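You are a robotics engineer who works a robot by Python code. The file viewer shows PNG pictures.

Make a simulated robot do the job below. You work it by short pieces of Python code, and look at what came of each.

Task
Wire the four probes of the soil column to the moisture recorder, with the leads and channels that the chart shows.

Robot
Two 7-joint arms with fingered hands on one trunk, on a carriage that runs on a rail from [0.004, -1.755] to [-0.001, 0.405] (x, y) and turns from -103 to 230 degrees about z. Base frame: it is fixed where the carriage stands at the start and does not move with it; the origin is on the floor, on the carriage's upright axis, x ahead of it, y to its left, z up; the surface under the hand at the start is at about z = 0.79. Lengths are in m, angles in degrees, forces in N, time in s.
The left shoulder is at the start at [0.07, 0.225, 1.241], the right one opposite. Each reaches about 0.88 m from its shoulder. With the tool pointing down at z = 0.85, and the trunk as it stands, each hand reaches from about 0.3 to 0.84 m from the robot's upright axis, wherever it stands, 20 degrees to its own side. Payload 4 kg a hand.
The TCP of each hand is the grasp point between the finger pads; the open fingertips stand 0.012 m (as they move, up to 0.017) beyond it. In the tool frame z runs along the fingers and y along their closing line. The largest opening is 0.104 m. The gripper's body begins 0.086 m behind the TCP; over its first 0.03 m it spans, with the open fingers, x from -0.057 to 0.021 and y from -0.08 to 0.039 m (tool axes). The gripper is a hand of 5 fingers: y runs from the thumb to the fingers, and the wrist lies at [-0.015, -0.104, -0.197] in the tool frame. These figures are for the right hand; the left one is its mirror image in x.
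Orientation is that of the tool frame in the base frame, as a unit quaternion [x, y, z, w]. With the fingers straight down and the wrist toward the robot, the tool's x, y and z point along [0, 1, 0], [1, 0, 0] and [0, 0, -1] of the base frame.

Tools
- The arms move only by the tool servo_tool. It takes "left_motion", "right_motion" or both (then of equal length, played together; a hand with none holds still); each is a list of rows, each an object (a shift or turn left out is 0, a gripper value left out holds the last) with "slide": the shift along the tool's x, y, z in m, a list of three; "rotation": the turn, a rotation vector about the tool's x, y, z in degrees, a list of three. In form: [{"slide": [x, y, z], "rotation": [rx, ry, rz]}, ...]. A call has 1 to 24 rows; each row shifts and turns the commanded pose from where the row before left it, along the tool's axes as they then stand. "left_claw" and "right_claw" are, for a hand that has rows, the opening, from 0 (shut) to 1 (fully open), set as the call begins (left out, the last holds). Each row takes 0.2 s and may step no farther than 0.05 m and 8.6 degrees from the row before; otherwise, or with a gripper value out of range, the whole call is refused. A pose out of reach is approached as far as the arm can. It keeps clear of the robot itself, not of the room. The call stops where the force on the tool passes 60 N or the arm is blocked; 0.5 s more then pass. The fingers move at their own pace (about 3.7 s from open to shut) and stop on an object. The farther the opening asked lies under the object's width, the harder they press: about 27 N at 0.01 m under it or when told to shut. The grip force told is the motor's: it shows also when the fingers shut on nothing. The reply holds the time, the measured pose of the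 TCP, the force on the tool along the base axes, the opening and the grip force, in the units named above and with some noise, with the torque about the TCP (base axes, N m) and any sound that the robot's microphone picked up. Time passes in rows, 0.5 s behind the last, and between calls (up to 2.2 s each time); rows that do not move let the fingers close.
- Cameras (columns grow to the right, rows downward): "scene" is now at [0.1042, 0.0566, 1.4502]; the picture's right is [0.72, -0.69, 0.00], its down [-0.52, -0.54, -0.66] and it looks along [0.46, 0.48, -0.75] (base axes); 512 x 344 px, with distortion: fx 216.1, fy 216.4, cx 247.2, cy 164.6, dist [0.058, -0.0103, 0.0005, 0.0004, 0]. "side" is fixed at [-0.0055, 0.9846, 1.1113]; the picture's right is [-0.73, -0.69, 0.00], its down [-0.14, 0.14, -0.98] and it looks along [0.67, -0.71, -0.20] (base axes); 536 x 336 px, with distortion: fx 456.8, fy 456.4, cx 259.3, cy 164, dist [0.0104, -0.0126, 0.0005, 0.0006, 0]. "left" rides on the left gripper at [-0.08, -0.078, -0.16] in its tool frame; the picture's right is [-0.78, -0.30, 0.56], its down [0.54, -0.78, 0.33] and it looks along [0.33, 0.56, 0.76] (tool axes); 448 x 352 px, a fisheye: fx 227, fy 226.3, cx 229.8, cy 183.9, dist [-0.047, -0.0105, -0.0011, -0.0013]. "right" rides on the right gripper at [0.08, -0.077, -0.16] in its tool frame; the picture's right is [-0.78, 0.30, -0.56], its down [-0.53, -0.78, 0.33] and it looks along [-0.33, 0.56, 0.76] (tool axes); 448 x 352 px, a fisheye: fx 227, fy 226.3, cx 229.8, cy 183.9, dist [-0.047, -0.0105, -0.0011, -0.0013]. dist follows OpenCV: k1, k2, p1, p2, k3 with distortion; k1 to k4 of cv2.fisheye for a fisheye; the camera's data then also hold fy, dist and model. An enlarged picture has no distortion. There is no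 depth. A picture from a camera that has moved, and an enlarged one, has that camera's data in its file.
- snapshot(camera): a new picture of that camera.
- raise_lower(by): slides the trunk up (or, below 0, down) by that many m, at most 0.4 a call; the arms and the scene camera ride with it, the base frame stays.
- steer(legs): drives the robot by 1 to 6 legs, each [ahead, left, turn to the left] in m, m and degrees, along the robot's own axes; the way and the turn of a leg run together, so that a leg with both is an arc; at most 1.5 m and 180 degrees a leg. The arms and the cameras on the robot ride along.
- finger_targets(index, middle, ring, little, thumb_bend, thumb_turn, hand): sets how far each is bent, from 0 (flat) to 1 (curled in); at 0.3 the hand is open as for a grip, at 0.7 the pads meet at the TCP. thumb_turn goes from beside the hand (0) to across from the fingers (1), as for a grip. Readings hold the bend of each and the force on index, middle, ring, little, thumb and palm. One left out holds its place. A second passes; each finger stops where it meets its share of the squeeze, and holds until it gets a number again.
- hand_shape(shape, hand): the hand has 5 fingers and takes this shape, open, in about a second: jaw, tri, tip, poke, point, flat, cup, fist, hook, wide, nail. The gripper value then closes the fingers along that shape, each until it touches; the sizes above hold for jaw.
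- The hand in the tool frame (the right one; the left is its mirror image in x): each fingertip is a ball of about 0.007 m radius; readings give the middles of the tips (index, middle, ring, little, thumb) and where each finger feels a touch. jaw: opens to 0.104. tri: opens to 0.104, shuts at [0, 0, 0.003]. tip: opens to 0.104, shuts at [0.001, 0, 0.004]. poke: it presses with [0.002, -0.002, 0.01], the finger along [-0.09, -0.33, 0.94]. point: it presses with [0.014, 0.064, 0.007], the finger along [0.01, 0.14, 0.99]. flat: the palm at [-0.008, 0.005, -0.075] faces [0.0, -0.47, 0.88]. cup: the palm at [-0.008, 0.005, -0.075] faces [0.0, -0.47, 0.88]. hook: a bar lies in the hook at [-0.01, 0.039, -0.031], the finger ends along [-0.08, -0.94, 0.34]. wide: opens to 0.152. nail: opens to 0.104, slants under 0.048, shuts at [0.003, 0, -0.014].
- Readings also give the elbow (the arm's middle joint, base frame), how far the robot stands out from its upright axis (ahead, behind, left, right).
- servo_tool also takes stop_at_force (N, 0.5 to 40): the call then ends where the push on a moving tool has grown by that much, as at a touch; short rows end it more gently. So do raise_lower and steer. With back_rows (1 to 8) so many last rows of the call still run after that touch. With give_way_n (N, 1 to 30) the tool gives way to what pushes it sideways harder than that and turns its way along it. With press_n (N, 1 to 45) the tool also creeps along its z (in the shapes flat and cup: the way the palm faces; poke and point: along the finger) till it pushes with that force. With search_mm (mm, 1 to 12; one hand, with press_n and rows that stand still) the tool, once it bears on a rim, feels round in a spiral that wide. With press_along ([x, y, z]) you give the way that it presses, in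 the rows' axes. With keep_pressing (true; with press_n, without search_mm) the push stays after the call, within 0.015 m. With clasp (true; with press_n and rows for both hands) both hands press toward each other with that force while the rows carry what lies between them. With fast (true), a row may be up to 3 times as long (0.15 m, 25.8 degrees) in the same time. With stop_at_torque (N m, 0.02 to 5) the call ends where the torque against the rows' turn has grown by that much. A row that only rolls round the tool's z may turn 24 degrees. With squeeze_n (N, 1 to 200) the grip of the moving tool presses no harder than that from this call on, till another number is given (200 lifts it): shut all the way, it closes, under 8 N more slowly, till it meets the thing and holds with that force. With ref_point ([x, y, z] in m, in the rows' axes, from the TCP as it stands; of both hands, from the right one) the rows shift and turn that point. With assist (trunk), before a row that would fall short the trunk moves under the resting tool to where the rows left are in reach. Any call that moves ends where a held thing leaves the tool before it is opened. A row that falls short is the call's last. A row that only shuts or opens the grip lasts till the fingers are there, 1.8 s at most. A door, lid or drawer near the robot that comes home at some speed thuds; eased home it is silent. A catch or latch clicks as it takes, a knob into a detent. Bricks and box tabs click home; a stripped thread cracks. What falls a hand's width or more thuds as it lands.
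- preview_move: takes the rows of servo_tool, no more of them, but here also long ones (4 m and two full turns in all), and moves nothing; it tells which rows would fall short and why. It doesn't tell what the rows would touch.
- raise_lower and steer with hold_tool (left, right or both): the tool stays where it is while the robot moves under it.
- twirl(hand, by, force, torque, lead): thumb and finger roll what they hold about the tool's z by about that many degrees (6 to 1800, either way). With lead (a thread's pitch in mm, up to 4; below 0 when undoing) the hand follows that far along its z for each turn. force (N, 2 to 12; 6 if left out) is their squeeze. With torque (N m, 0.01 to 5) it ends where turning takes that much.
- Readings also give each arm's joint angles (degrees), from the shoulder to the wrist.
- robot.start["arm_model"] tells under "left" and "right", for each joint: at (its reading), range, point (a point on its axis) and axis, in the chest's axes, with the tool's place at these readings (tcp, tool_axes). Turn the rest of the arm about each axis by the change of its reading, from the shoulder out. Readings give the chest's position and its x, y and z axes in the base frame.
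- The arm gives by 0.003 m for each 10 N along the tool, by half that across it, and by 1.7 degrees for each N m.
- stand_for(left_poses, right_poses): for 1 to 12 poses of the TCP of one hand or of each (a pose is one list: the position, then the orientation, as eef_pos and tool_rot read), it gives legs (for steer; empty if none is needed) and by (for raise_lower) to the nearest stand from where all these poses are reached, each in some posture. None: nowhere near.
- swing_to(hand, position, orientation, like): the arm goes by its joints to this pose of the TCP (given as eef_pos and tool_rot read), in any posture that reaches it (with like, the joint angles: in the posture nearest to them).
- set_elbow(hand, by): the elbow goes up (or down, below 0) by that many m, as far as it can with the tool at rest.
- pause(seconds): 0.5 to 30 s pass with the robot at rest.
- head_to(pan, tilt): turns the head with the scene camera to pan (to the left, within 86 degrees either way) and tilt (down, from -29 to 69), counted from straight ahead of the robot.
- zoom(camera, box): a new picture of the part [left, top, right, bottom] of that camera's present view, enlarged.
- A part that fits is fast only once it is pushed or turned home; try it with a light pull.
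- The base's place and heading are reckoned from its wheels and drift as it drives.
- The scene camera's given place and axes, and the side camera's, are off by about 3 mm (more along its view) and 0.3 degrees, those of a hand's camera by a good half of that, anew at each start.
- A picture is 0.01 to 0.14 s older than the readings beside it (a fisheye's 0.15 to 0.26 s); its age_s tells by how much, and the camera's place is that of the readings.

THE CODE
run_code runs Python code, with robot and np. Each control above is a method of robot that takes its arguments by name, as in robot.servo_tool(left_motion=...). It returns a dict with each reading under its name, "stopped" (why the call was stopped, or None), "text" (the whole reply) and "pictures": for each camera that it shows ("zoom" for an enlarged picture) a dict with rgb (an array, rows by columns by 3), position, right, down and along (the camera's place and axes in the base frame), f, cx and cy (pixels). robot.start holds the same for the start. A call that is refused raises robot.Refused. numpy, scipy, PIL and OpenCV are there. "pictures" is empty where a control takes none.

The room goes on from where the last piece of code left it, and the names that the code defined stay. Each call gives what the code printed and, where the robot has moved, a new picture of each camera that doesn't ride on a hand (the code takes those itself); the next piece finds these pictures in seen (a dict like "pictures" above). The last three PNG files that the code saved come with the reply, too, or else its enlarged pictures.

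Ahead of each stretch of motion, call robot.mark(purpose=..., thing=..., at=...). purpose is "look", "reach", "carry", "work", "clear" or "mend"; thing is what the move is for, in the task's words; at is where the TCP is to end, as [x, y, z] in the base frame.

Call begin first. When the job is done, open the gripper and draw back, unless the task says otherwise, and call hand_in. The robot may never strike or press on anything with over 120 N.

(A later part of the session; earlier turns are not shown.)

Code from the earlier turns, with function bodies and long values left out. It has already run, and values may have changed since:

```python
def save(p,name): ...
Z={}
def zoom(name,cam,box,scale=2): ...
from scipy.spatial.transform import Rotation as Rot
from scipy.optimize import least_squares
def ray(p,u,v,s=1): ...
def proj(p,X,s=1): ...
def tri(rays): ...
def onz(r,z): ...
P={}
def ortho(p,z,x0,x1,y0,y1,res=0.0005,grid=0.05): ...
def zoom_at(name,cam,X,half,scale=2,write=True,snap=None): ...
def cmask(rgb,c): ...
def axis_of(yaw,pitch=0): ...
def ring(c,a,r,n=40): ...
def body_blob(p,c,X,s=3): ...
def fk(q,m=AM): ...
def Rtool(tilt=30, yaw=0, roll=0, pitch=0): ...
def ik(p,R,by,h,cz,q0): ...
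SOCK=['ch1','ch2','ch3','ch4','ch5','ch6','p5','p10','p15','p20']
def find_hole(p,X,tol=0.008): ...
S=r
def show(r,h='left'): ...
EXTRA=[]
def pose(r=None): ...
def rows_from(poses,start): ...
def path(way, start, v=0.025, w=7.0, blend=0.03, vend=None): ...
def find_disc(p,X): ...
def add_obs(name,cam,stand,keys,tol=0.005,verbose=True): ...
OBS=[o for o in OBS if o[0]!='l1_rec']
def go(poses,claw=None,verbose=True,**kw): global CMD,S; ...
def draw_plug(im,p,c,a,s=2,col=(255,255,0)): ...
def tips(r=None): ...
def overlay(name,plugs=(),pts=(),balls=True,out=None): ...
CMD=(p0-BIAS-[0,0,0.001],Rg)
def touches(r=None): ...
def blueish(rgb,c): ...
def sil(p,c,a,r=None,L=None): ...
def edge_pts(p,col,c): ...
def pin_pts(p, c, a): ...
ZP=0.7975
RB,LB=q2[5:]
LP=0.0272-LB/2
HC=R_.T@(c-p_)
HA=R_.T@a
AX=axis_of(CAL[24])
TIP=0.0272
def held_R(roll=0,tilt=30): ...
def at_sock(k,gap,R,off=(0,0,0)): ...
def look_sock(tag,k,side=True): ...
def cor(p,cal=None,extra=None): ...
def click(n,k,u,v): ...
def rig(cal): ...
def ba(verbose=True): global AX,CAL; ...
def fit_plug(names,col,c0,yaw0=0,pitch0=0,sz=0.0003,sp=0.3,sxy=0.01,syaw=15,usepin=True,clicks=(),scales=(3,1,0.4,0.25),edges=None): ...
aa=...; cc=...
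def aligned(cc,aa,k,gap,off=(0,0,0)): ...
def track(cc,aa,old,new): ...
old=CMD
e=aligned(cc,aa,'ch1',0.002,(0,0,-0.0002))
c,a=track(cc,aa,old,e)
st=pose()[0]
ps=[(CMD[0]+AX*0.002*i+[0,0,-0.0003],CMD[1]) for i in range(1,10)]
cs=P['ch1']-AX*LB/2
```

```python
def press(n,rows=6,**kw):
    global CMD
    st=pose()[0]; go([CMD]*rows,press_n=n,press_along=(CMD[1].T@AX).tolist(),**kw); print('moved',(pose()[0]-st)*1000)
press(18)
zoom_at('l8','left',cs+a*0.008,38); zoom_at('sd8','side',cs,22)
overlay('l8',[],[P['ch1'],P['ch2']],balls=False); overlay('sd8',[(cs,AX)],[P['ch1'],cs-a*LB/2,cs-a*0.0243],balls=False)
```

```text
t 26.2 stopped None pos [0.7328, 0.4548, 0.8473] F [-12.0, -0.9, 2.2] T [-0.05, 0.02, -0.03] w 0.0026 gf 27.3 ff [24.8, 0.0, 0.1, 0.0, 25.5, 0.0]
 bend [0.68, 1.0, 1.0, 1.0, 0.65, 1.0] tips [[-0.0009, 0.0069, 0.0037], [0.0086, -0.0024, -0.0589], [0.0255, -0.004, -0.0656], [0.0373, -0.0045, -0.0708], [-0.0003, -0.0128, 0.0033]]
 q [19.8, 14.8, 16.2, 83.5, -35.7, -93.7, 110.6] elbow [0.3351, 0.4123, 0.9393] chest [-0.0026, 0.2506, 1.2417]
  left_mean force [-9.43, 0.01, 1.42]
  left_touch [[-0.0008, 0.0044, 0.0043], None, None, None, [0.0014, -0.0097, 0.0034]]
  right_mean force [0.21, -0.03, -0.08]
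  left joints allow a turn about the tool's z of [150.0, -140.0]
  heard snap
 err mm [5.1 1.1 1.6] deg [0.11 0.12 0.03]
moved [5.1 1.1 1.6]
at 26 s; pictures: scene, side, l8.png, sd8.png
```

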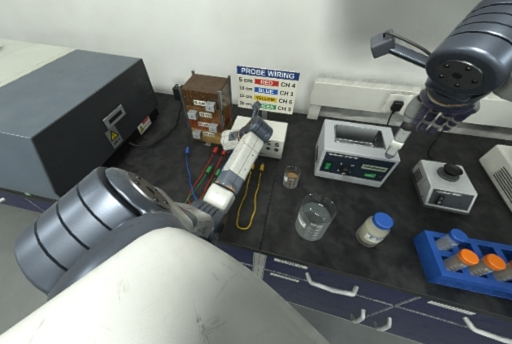

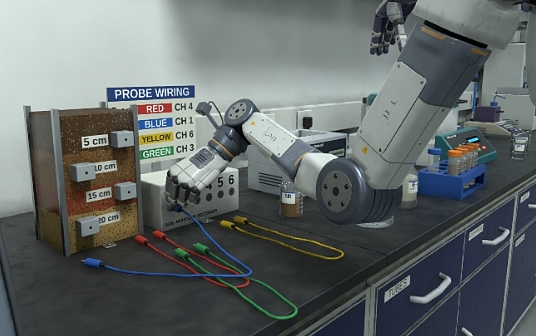

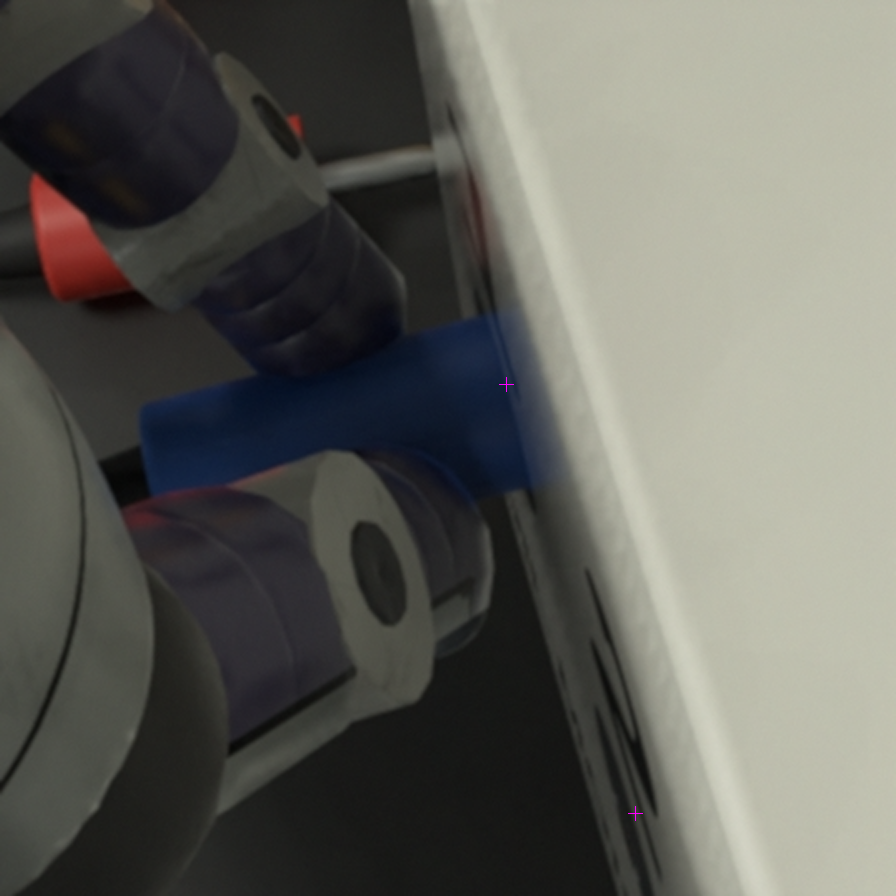

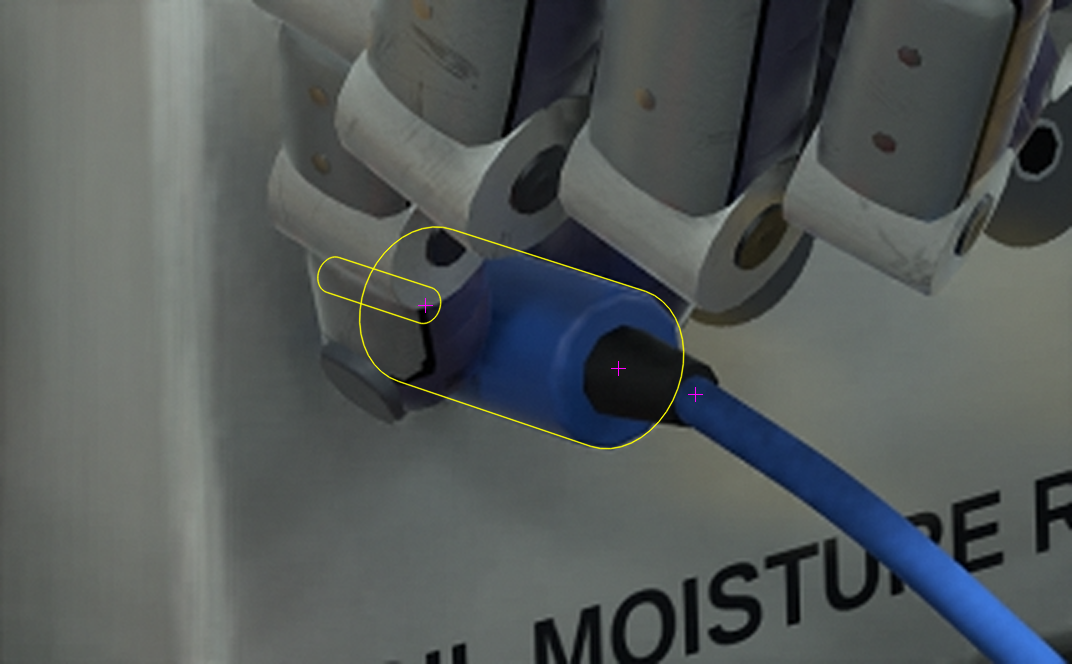

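```python
st=pose()[0]
ps=[(CMD[0]-AX*0.001*i,CMD[1]) for i in (1,2,2,2)]
go(ps); print((pose()[0]-st)*1000)
```

```text
t 27.1 stopped None pos [0.7325, 0.4548, 0.8473] F [-7.9, 1.6, 2.1] T [0.02, 0.03, -0.02] w 0.0026 gf 26.6 ff [25.8, 0.0, 0.0, 0.0, 24.1, 0.0]
 bend [0.68, 1.0, 1.0, 1.0, 0.65, 1.0] tips [[-0.0004, 0.0075, 0.0056], [0.0086, -0.0024, -0.0589], [0.0255, -0.004, -0.0656], [0.0373, -0.0045, -0.0708], [-0.0003, -0.0128, 0.0033]]
 q [19.7, 14.7, 16.2, 83.8, -35.8, -93.7, 110.6] elbow [0.335, 0.4123, 0.9388] chest [-0.0022, 0.2508, 1.2417]
  left_mean force [-8.66, 0.78, 1.07]
  left_touch [[0.0003, 0.0034, 0.0053], None, None, None, [0.0003, -0.0083, 0.0038]]
  right_mean force [-0.16, -0.43, -0.08]
  left joints allow a turn about the tool's z of [150.0, -140.0]
 err mm [1.7 0.  0. ] deg [0.08 0.   0.14]
[-0.3  0.   0. ]
at 27 s; pictures: scene, side
```

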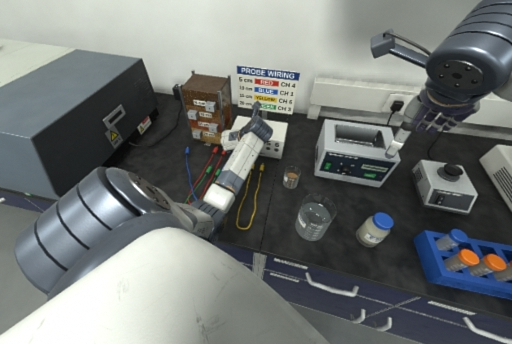

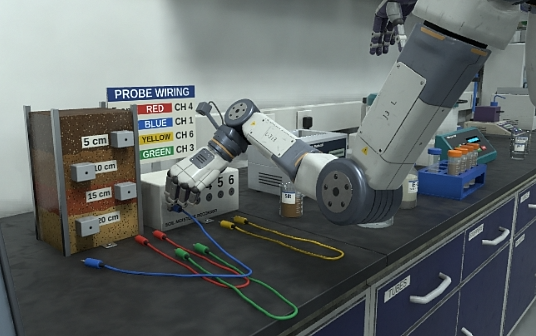

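```python
ps=[(CMD[0]-AX*0.001*i+[0,0,-0.0004],CMD[1]) for i in (2,4,6,6,6)]
go(ps); print((pose()[0]-st)*1000)
zoom_at('sd9','side',cs,22); overlay('sd9',[(cs,AX)],[P['ch1'],cs-a*LB/2,cs-a*0.0243],balls=False)
zoom('sd9b','side',[70,215,270,325])
zoom_at('sc9','scene',np.array([0.66,0.59,0.8]),43)
```

```text
t 28.2 stopped None pos [0.7297, 0.4529, 0.8454] F [2.8, 0.3, 3.1] T [0.0, -0.04, -0.08] w 0.0026 gf 27.7 ff [25.5, 0.1, 0.0, 0.1, 24.1, 0.0]
 bend [0.68, 1.0, 1.0, 1.0, 0.65, 1.0] tips [[-0.0013, 0.0069, 0.0045], [0.0086, -0.0024, -0.0589], [0.0255, -0.004, -0.0656], [0.0373, -0.0045, -0.0708], [-0.002, -0.0132, 0.0032]]
 q [18.8, 14.4, 16.4, 84.9, -35.9, -93.5, 110.7] elbow [0.3304, 0.4123, 0.9364] chest [-0.0006, 0.2511, 1.242]
  left_mean force [2.4, 0.44, 2.75]
  left_touch [[-0.0009, 0.0036, 0.0051], None, None, None, [-0.0003, -0.009, 0.0045]]
  right_mean force [0.14, -0.13, 0.02]
  left joints allow a turn about the tool's z of [150.0, -150.0]
 err mm [ 4.9 -1.8 -1.5] deg [-0.18 -0.37 -0.17]
[-3.1 -1.9 -1.9]
at 28 s; pictures: scene, side, sd9.png, sd9b.png, sc9.png
```

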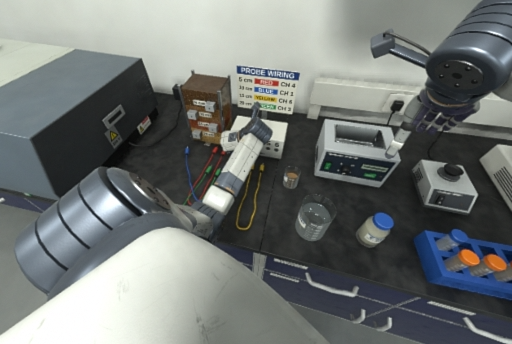

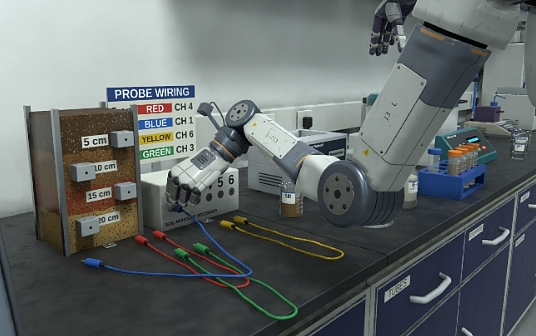

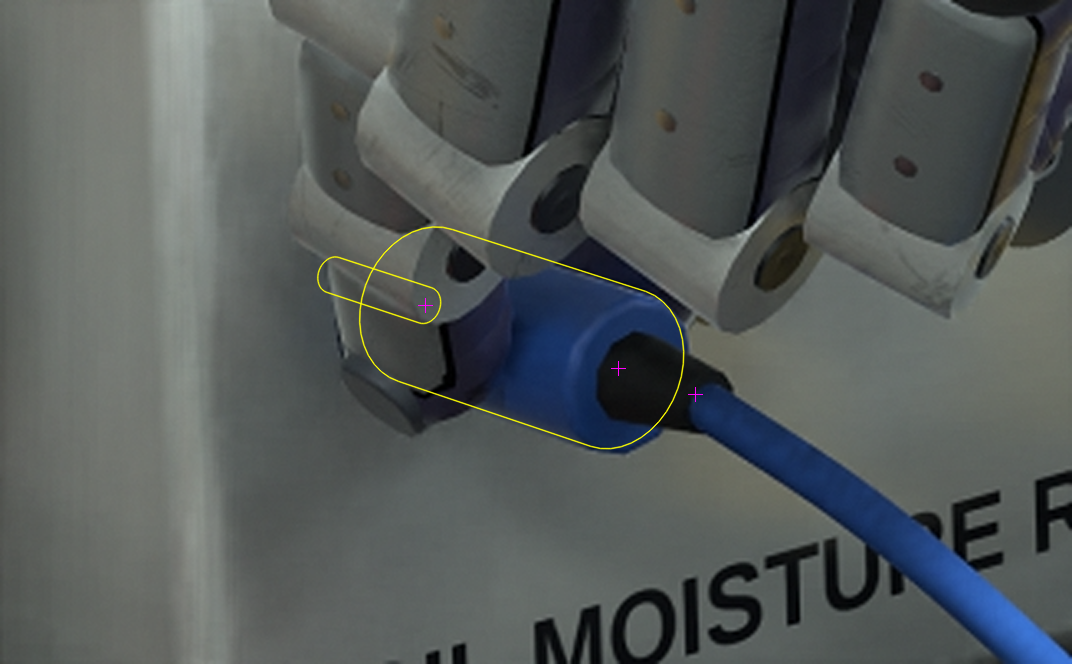

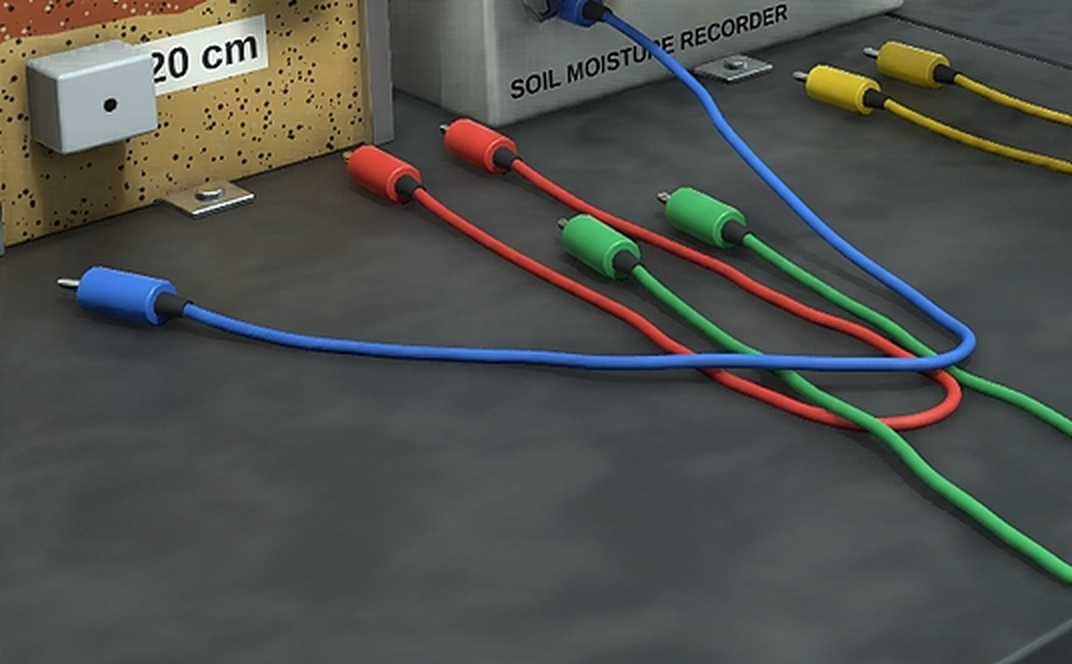

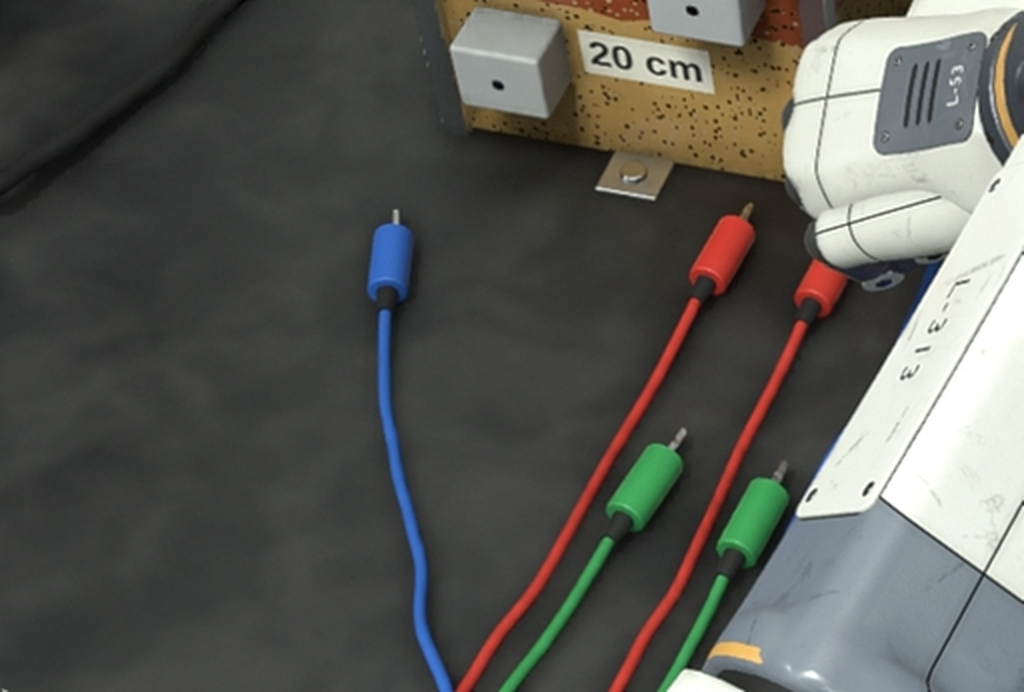

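```python
zoom_at('l9','left',cs+a*0.008,38)
X=onz(ray(cor(Z['sc9']),390,263,2),ZP); Z['sd9b']['cam']='side'
cb,ab,qb=fit_plug(['sc9','sd9b'],'b',X,20,0,sz=0.001)
overlay('sc9',[(cb,ab)],[P['p20'],P['p15']],balls=False)
```

```text
plug [0.6905 0.6544 0.7972] yaw 19.9 pitch 0.0 inl [0.53 0.43] [0, 0] cost 13.5
at 28 s; pictures: l9.png, sc9.png
```

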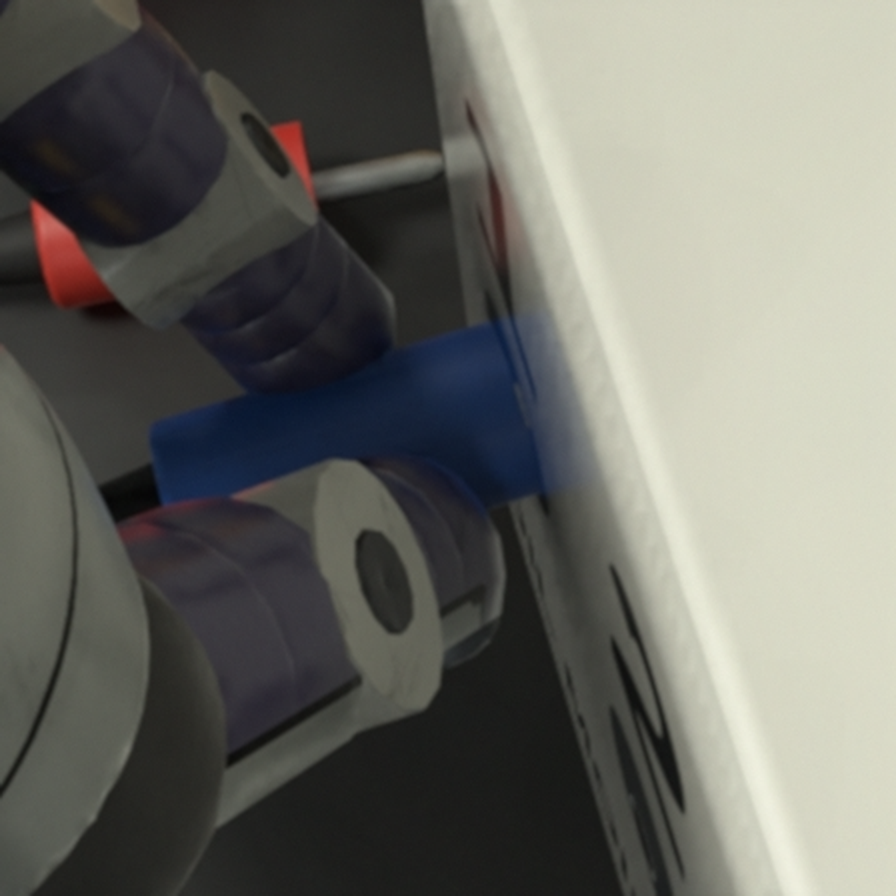

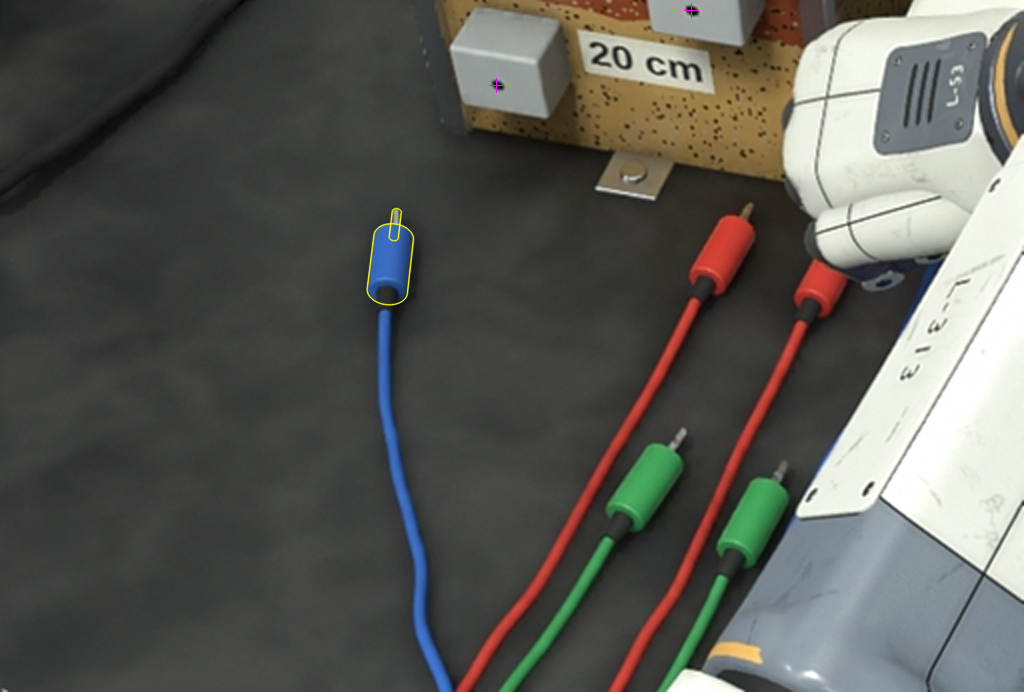

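```python
p_,R_=pose(); CAMP=np.array([-0.08,-0.078,-0.16]); cr=np.array([-0.7754,-0.2971,0.5572]); cd=np.array([0.5362,-0.7759,0.3324]); ca=np.array([0.3336,0.5565,0.7609])
CB=np.array([CAMP+cr*i*0.016+cd*j*0.016-ca*k for i in (-1,1) for j in (-1,1) for k in (0.003,0.03)])
W_=p_+CB@R_.T; print(W_.max(0),W_.min(0))
zoom_at('sdc','side',W_.mean(0)+[-0.03,0,-0.02],80); zoom_at('scc','scene',W_.mean(0)+[-0.03,0,-0.02],43)
overlay('sdc',[],list(W_)+[p_+R_@np.array([0.015,-0.104,-0.197])],balls=False); overlay('scc',[],W_,balls=False)
```

```text
[0.7519 0.3893 1.0599] [0.7127 0.3418 1.0159]
at 28 s; pictures: sdc.png, scc.png
```

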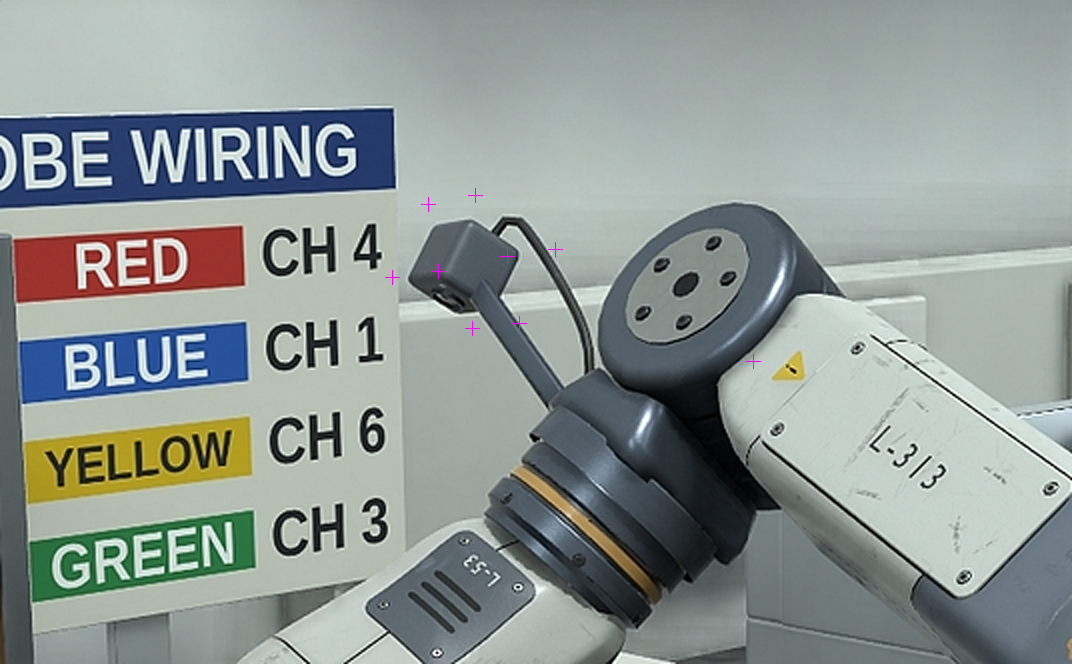

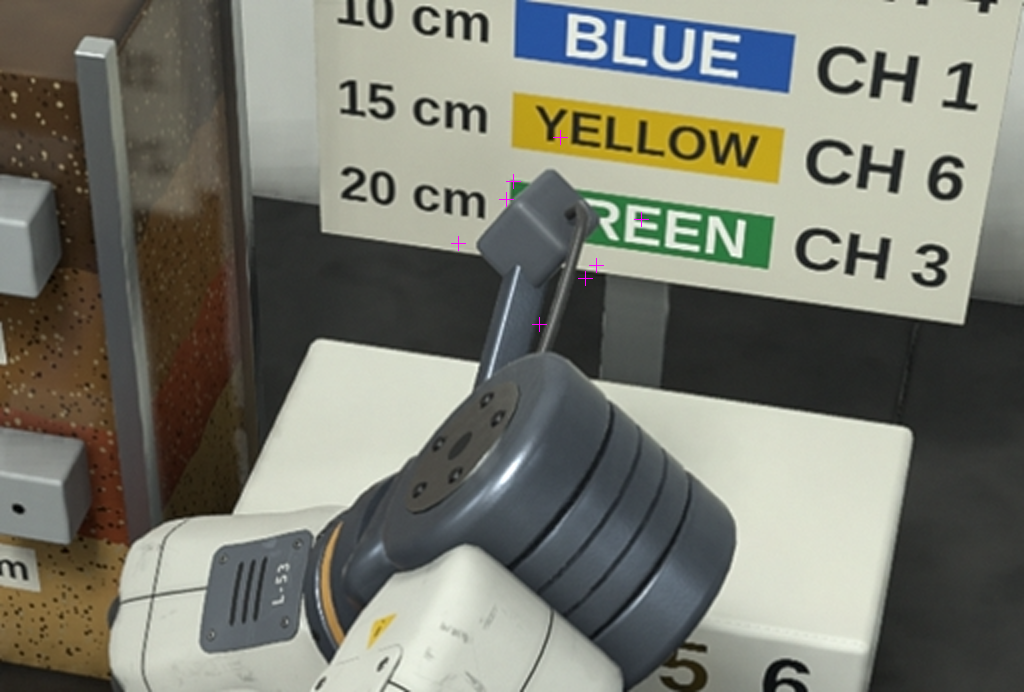

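```python
CB=np.array([CAMP+cr*i*0.013+cd*j*0.013-ca*k for i in (-1,0,1) for j in (-1,0,1) for k in (0.002,0.026)])
def boxd(X,lo_,hi_): 
    d=np.maximum(np.maximum(np.array(lo_)-X,X-np.array(hi_)),0); return np.linalg.norm(d,axis=-1)
def clear(poses):
    B={'col':([0.765,0.51,0.78],[0.9,0.665,1.055]),'rec':([0.747,0.255,0.78],[0.87,0.48,0.892])}
    for k in SOCK[6:]: B[k]=(P[k]-[0,.016,.016],P[k]+[.025,.016,.016])
    B['silt']=([0.6,0.178,0.78],[0.66,0.237,0.865]); B['water']=([0.42,0.075,0.78],[0.52,0.175,0.917])
    out={}
    for p,R in poses:
        parts={'cam':(p+CB@R.T,0),'wrist':(p+np.array([[0.015,-0.104,-0.197]])@R.T,0.066),'cuff':(p+np.array([[0.015,-0.065,-0.145],[0.015,-0.04,-0.12]])@R.T,0.042),'knuck':(p+np.array([[-0.012,0.025,-0.075],[-0.008,-0.035,-0.08]])@R.T,0.014)}
        for n,(X,r_) in parts.items():
            for b,(l,h) in B.items():
                d=boxd(X,l,h).min()-r_; out[n,b]=min(out.get((n,b),9),d)
    o=sorted(out.items(),key=lambda t:t[1])[:4]; print([(k,round(float(v),3)) for k,v in o]); return o[0][1]
GP=np.array([0.0015,-0.002,0.0052])
Rg=Rtool(32,20,-2.5); g=cb-Rg@GP; pre=g+[-0.004,-0.001,0.02]
p0,Rr=CMD; p0=p0+[0.0015,0,0.0008]
up=p0+[-0.012,0,0.035]
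ps=path([(up,Rr),(np.array([0.685,0.53,0.885]),Rtool(31,10,-2)),(pre+[-0.01,-0.005,0.035],Rg),(pre,Rg)],(p0,Rr),v=0.022,blend=0.025)
assert clear(ps)>0.008
robot.mark(purpose='clear',thing='blue lead plug in channel 1',at=up.tolist())
go([(p0,Rr)]*3,claw=0.23)
if S['left_gripper_width']>0.018:
    robot.mark(purpose='reach',thing='second blue lead plug',at=g.tolist())
    go(ps)
    zoom_at('l10','left',cb+[0,0,0.008],48); c,a,q=fit_plug('l10','b',np.r_[cb[:2],ZP],qb[3]); overlay('l10',[(c,a)])
    zoom_at('sd10','side',cs,22); overlay('sd10',[(cs,AX)],balls=False)
```

```text
[(('cam', 'p5'), 0.04), (('knuck', 'rec'), 0.048), (('cam', 'col'), 0.058), (('knuck', 'col'), 0.061)]
t 29.3 stopped None pos [0.73, 0.4548, 0.845] F [-0.1, 0.0, -0.3] T [-0.02, -0.02, 0.0] w 0.0259 gf 0.1 ff [0.1, 0.0, 0.1, 0.1, 0.0, 0.0]
 bend [0.6, 0.95, 0.98, 0.99, 0.6, 1.0] tips [[-0.0003, 0.02, 0.0035], [0.008, -0.0031, -0.0513], [0.0254, -0.0074, -0.0592], [0.0365, -0.0078, -0.0653], [-0.002, -0.0212, 0.003]]
 q [19.1, 14.5, 16.4, 84.4, -35.9, -93.5, 110.7] elbow [0.3326, 0.4126, 0.9391] chest [-0.0009, 0.2511, 1.242]
  left_mean force [0.09, 0.34, 0.66]
  right_mean force [0.13, 0.04, 0.02]
  left joints allow a turn about the tool's z of [150.0, -140.0]
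 err mm [ 3.7  0.1 -2.7] deg [-0.11 -0.12 -0.03]
t 32.6 stopped None pos [0.6905, 0.653, 0.8187] F [-0.3, 0.3, -0.5] T [0.0, 0.03, 0.01] w 0.0253 gf 0.1 ff [0.1, 0.0, 0.0, 0.1, 0.1, 0.0]
 bend [0.6, 0.93, 0.95, 0.96, 0.6, 1.0] tips [[-0.0002, 0.019, 0.0037], [0.0089, -0.0034, -0.047], [0.0248, -0.0071, -0.0559], [0.0358, -0.0087, -0.0615], [0.0003, -0.0201, 0.0029]]
 q [7.2, 21.2, 36.7, 83.5, -29.2, -83.2, 114.4] elbow [0.2975, 0.487, 0.9355] chest [-0.0008, 0.2513, 1.2422]
  left joints allow a turn about the tool's z of [360.0, -180.0]
 err mm [ 6.2 -2.  -3.6] deg [-0.   -0.6  -0.11]
plug [0.6887 0.6522 0.7976] yaw 20.4 pitch -0.1 inl [0.64] [8] cost 6.4
at 33 s; pictures: scene, side, l10.png, sd10.png
```

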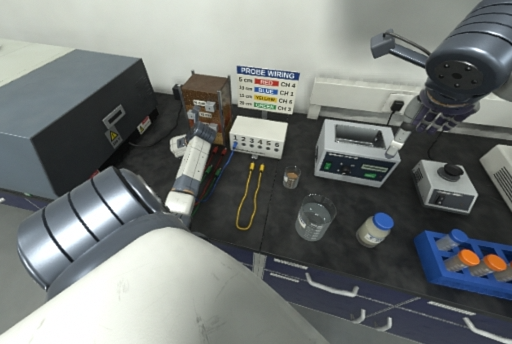

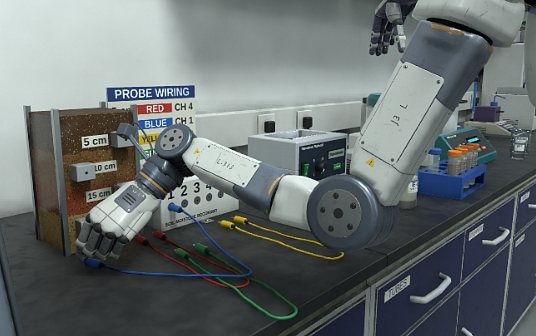

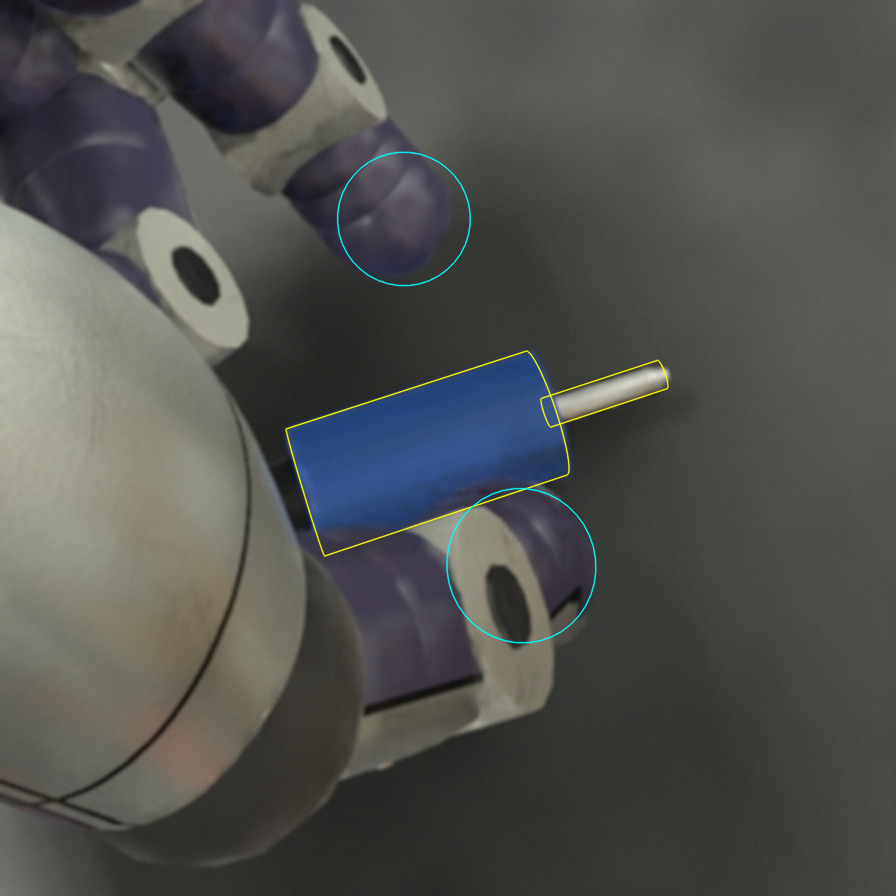

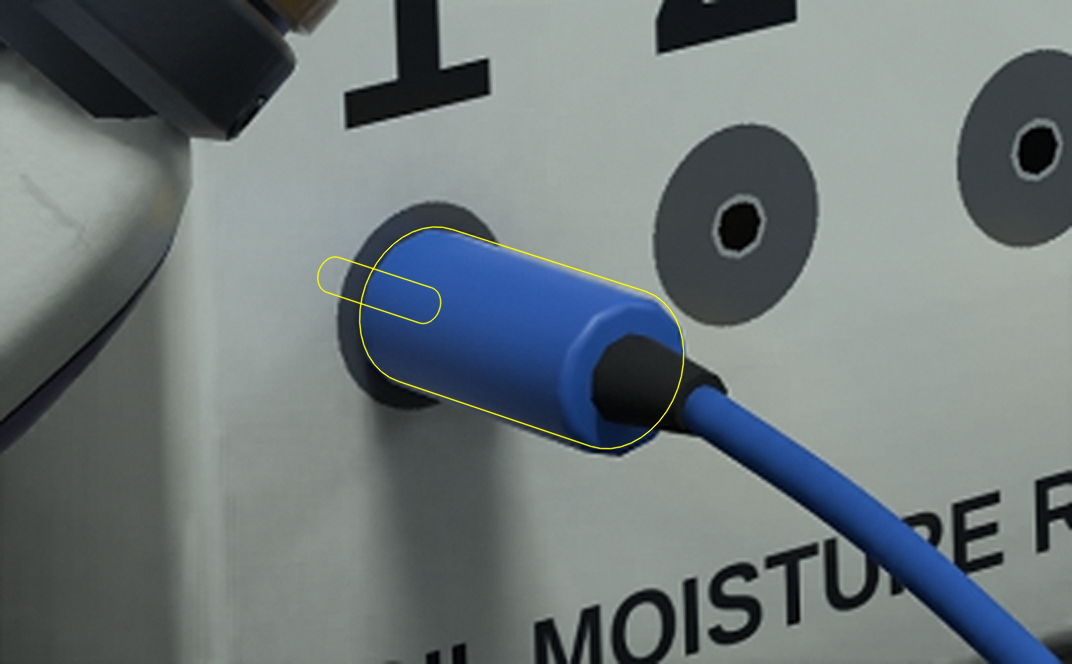

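```python
def grasp(c,Rg,col,tag,yaw,extra=0.0012,gp=None,fs=2.5):
    global CMD,HC,HA
    CMD=pose(); g=c-Rg@(GP if gp is None else gp)
    ps=path([(g+[0,0,0.011],Rg),(g+[0,0,0.003],Rg)],CMD,v=0.005,blend=0.004)+[(g+[0,0,0.003-0.0012*i],Rg) for i in range(1,7)]
    go(ps,stop_at_force=fs); print('touch z',pose()[0][2]-g[2])
    if not S['stopped'] or pose()[0][2]-g[2]>0.003: print('CHECK'); return False
    return shut(c,col,tag,yaw,extra)
def shut(c,col,tag,yaw,extra=0.0012):
    global HC,HA
    go([(CMD[0]+[0,0,-extra],CMD[1])]*5,claw=0.0); print(touches())
    zoom_at('l'+tag,'left',c+[0.004,0,0],42); t=touches(); m=(t[0]+t[1])/2
    c,a,q=fit_plug('l'+tag,col,np.r_[m[:2]-0.002*axis_of(yaw)[:2],ZP],yaw-3); overlay('l'+tag,[(c,a)])
    p_,R_=pose(); HC=R_.T@(c-p_); HA=R_.T@a; print(HC,HA); return True
Rg=Rtool(32,22,-2.5)
grasp(c,Rg,'b','11',22)
```

```text
t 35.2 stopped stopped in row 10 (left hand): the force on the tool changed by as much as was asked; the commanded pose now lies on the row's line, as far along as the tool got pos [0.6847, 0.656, 0.8022] F [0.1, 0.1, 0.1] T [0.03, 0.01, 0.0] w 0.0243 gf 0.0 ff [1.0, 0.0, 0.0, 0.0, 0.1, 0.1]
 bend [0.6, 0.93, 0.95, 0.96, 0.6, 1.0] tips [[-0.0002, 0.019, 0.0037], [0.0089, -0.0034, -0.047], [0.0248, -0.0071, -0.0559], [0.0358, -0.0087, -0.0615], [0.0003, -0.0201, 0.0029]]
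 q [7.8, 20.6, 36.9, 80.9, -30.7, -82.7, 116.7] elbow [0.2941, 0.4831, 0.9321] chest [-0.0009, 0.2511, 1.2422]
  left_touch [[0.0053, 0.0195, 0.0109], None, None, None, None]
  left joints allow a turn about the tool's z of [360.0, -170.0]
  stopped in row 10 (left hand) the force on the tool changed by as much as was asked; the commanded pose now lies on the row's line, as far along as the tool got
 err mm [-1.8  2.3  3.7] deg [0.02 0.17 0.23]
touch z -0.00048822073824761336
t 36.7 stopped None pos [0.6853, 0.6566, 0.8022] F [-0.1, 1.0, 3.8] T [0.03, -0.02, 0.01] w 0.0071 gf 26.9 ff [24.9, 0.0, 0.1, 0.0, 25.0, 0.1]
 bend [0.68, 0.96, 0.99, 1.0, 0.66, 1.0] tips [[-0.0002, 0.0098, 0.004], [0.0083, -0.004, -0.0513], [0.0245, -0.0071, -0.0611], [0.0353, -0.0077, -0.0662], [-0.001, -0.0113, 0.0022]]
 q [7.9, 20.6, 36.9, 80.5, -30.8, -82.5, 116.9] elbow [0.2987, 0.4846, 0.9329] chest [-0.0011, 0.2509, 1.2422]
  left_mean force [-0.39, 1.05, 2.57]
  left_touch [[-0.0016, 0.0065, 0.0048], None, None, None, [-0.0009, -0.0067, 0.0039]]
  right_mean force [0.11, 0.02, -0.03]
  left joints allow a turn about the tool's z of [360.0, -170.0]
 err mm [0.6 0.6 1.2] deg [-0.12 -0.13  0.07]
[array([0.6865, 0.664 , 0.7987]), array([0.6905, 0.6514, 0.7997])]
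plug [0.6875 0.6561 0.7976] yaw 25.2 pitch -0.1 inl [0.55] [8] cost 6.4
[ 0.0009 -0.0011  0.005 ] [-0.8482  0.0507  0.5272]
at 37 s; pictures: scene, side, l11.png
```

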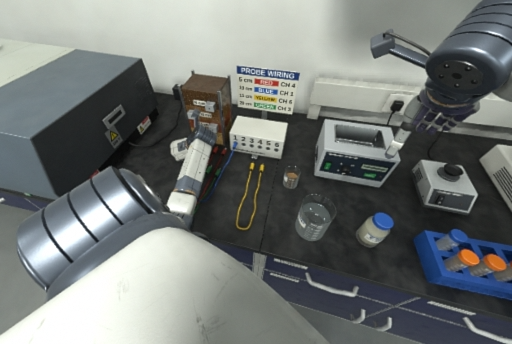

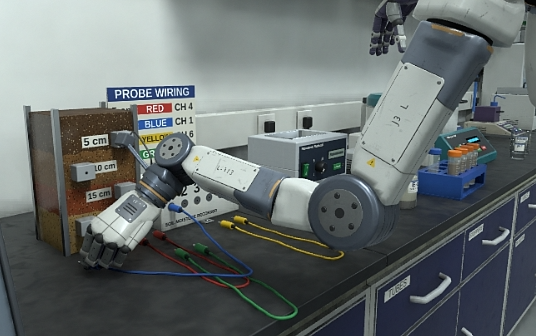

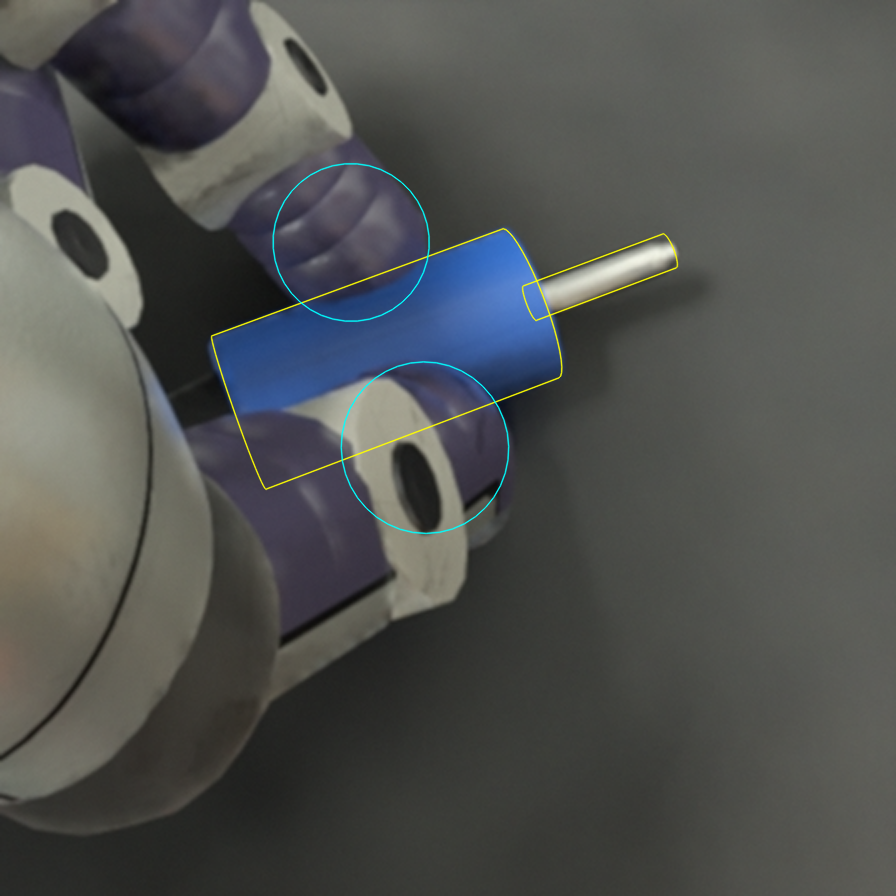

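```python
BIAS=np.zeros(3)
Ri=held_R(8,32); e=at_sock('p10',0.011,Ri)
robot.mark(purpose='carry',thing='blue lead plug to the 10 cm probe',at=at_sock('p10',-LP,Ri)[0].tolist())
CMD=(CMD[0]+[0,0,0.0],CMD[1]); p0,Rr=CMD
ps=[(p0+[0,0,0.004],Rr),(p0+[0,0,0.012],Rr)]
ps+=path([(p0+[-0.002,-0.002,0.04],Rr),(e[0]+[-0.02,0,-0.008],Ri),e],ps[-1],v=0.018,blend=0.03)
assert clear(ps+[at_sock('p10',-LP-0.003,Ri)])>0.008
go(ps)
def look_sock(tag,k):
    p_,R_=pose(); c=p_+R_@HC; a=R_@HA
    zoom_at('l'+tag,'left',c+a*0.018,42); zoom_at('sd'+tag,'side',c+a*0.008,24)
    overlay('l'+tag,[(c,a)],[P[k]],balls=False); overlay('sd'+tag,[],[P[k],c-a*LB/2,c-a*0.0243],balls=False)
    return c,a
c,a=look_sock('12','p10')
```

```text
[(('cam', 'p5'), 0.034), (('knuck', 'p5'), 0.041), (('knuck', 'col'), 0.046), (('cam', 'col'), 0.053)]
t 39.6 stopped None pos [0.7056, 0.6257, 0.9457] F [-0.9, -0.5, 0.4] T [0.02, 0.0, -0.04] w 0.0076 gf 12.7 ff [9.8, 0.1, 0.1, 0.1, 9.8, 0.0]
 bend [0.67, 1.0, 1.0, 1.0, 0.66, 1.0] tips [[-0.0002, 0.0098, 0.004], [0.0078, -0.0014, -0.0594], [0.0247, -0.0035, -0.0654], [0.0383, -0.0053, -0.0711], [-0.0001, -0.0117, 0.0034]]
 q [2.8, 28.8, 33.5, 102.3, -20.5, -88.4, 91.1] elbow [0.2959, 0.5349, 0.9524] chest [-0.0009, 0.2512, 1.2422]
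  left_touch [[-0.0016, 0.0059, 0.0054], None, None, None, [0.0, -0.006, 0.0039]]
  left joints allow a turn about the tool's z of [100.0, -180.0]
 err mm [ 0.4 -3.2  0.2] deg [-0.17  0.01 -0.24]
at 40 s; pictures: scene, side, l12.png, sd12.png
```

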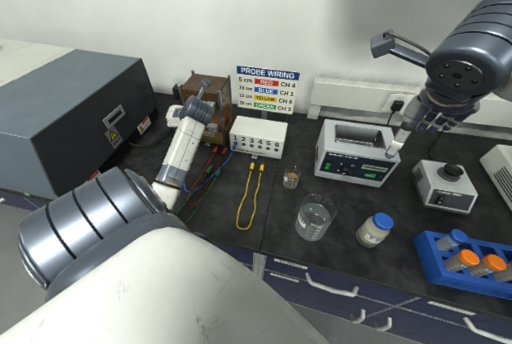

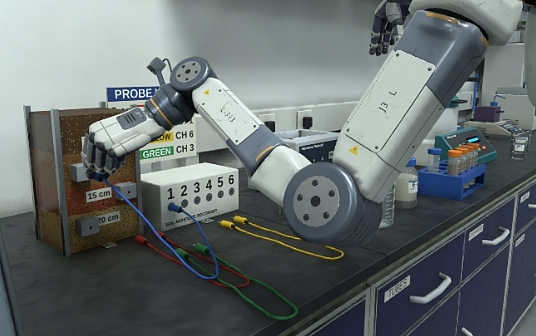

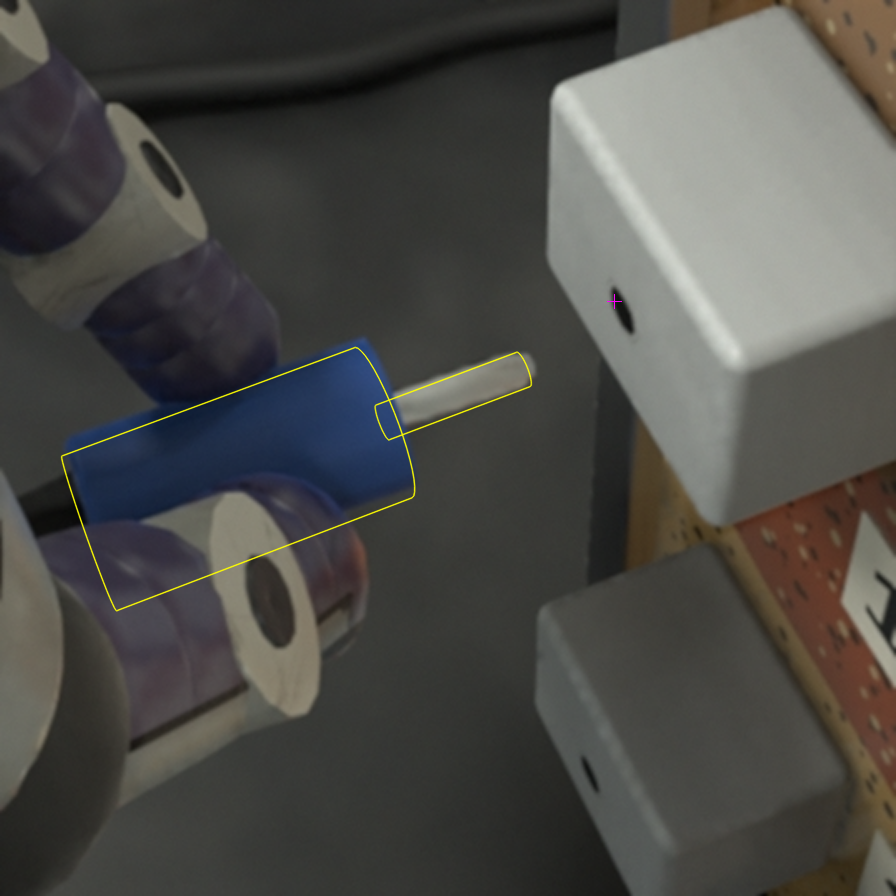

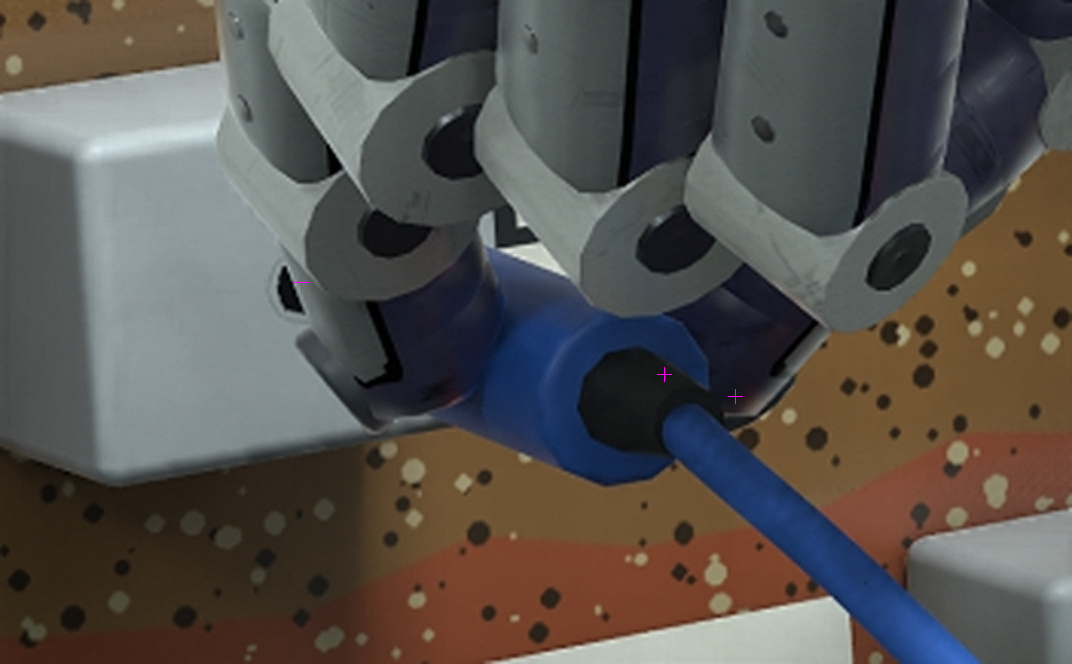

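```python
def pin_to(n,X,u,v):
    d=(np.array([u,v])-proj(cor(Z[n]),X,2)[0])/2; Z[n]['cx']+=d[0]; Z[n]['cy']+=d[1]; print(n,'shift',d*2)
click('l12','p10',623,310); click('l12','p20',590.5,774); ba(False)
pin_to('sd12',P['p10'],297,287)
cc,aa,q=fit_plug(['l12','sd12'],'b',c,0,3,sz=0.002,sp=8,clicks=[('sd12',-LB/2,627,399),('sd12',-0.0243,692,433)],edges={'sd12':[440,421,500,445,560,468,492,251,555,277,708,370]})
overlay('l12',[(cc,aa)],[P['p10']],balls=False)
overlay('sd12',[(cc,aa)],[P['p10'],cc-aa*LB/2,cc-aa*0.0243],balls=False)
print('tip-sock',(cc+aa*TIP-P['p10'])*1000,'c-pred',(cc-c)*1000)
```

```text
rig [-1.23  2.    2.35  0.36  0.    0.26] [0.83 0.72 0.65 0.12 0.13 0.2 ]
res 0.35211208798133364 1.3398751904974424
sd12 shift [-4.4691  4.754 ]
plug [0.7078 0.6275 0.9401] yaw -1.7 pitch 1.1 inl [0.46 0.83] [8, 0] cost 29.0
tip-sock [-10.4553  -1.7347   0.0243] c-pred [ 0.3785  2.3868 -0.7585]
at 40 s; pictures: l12.png, sd12.png
```

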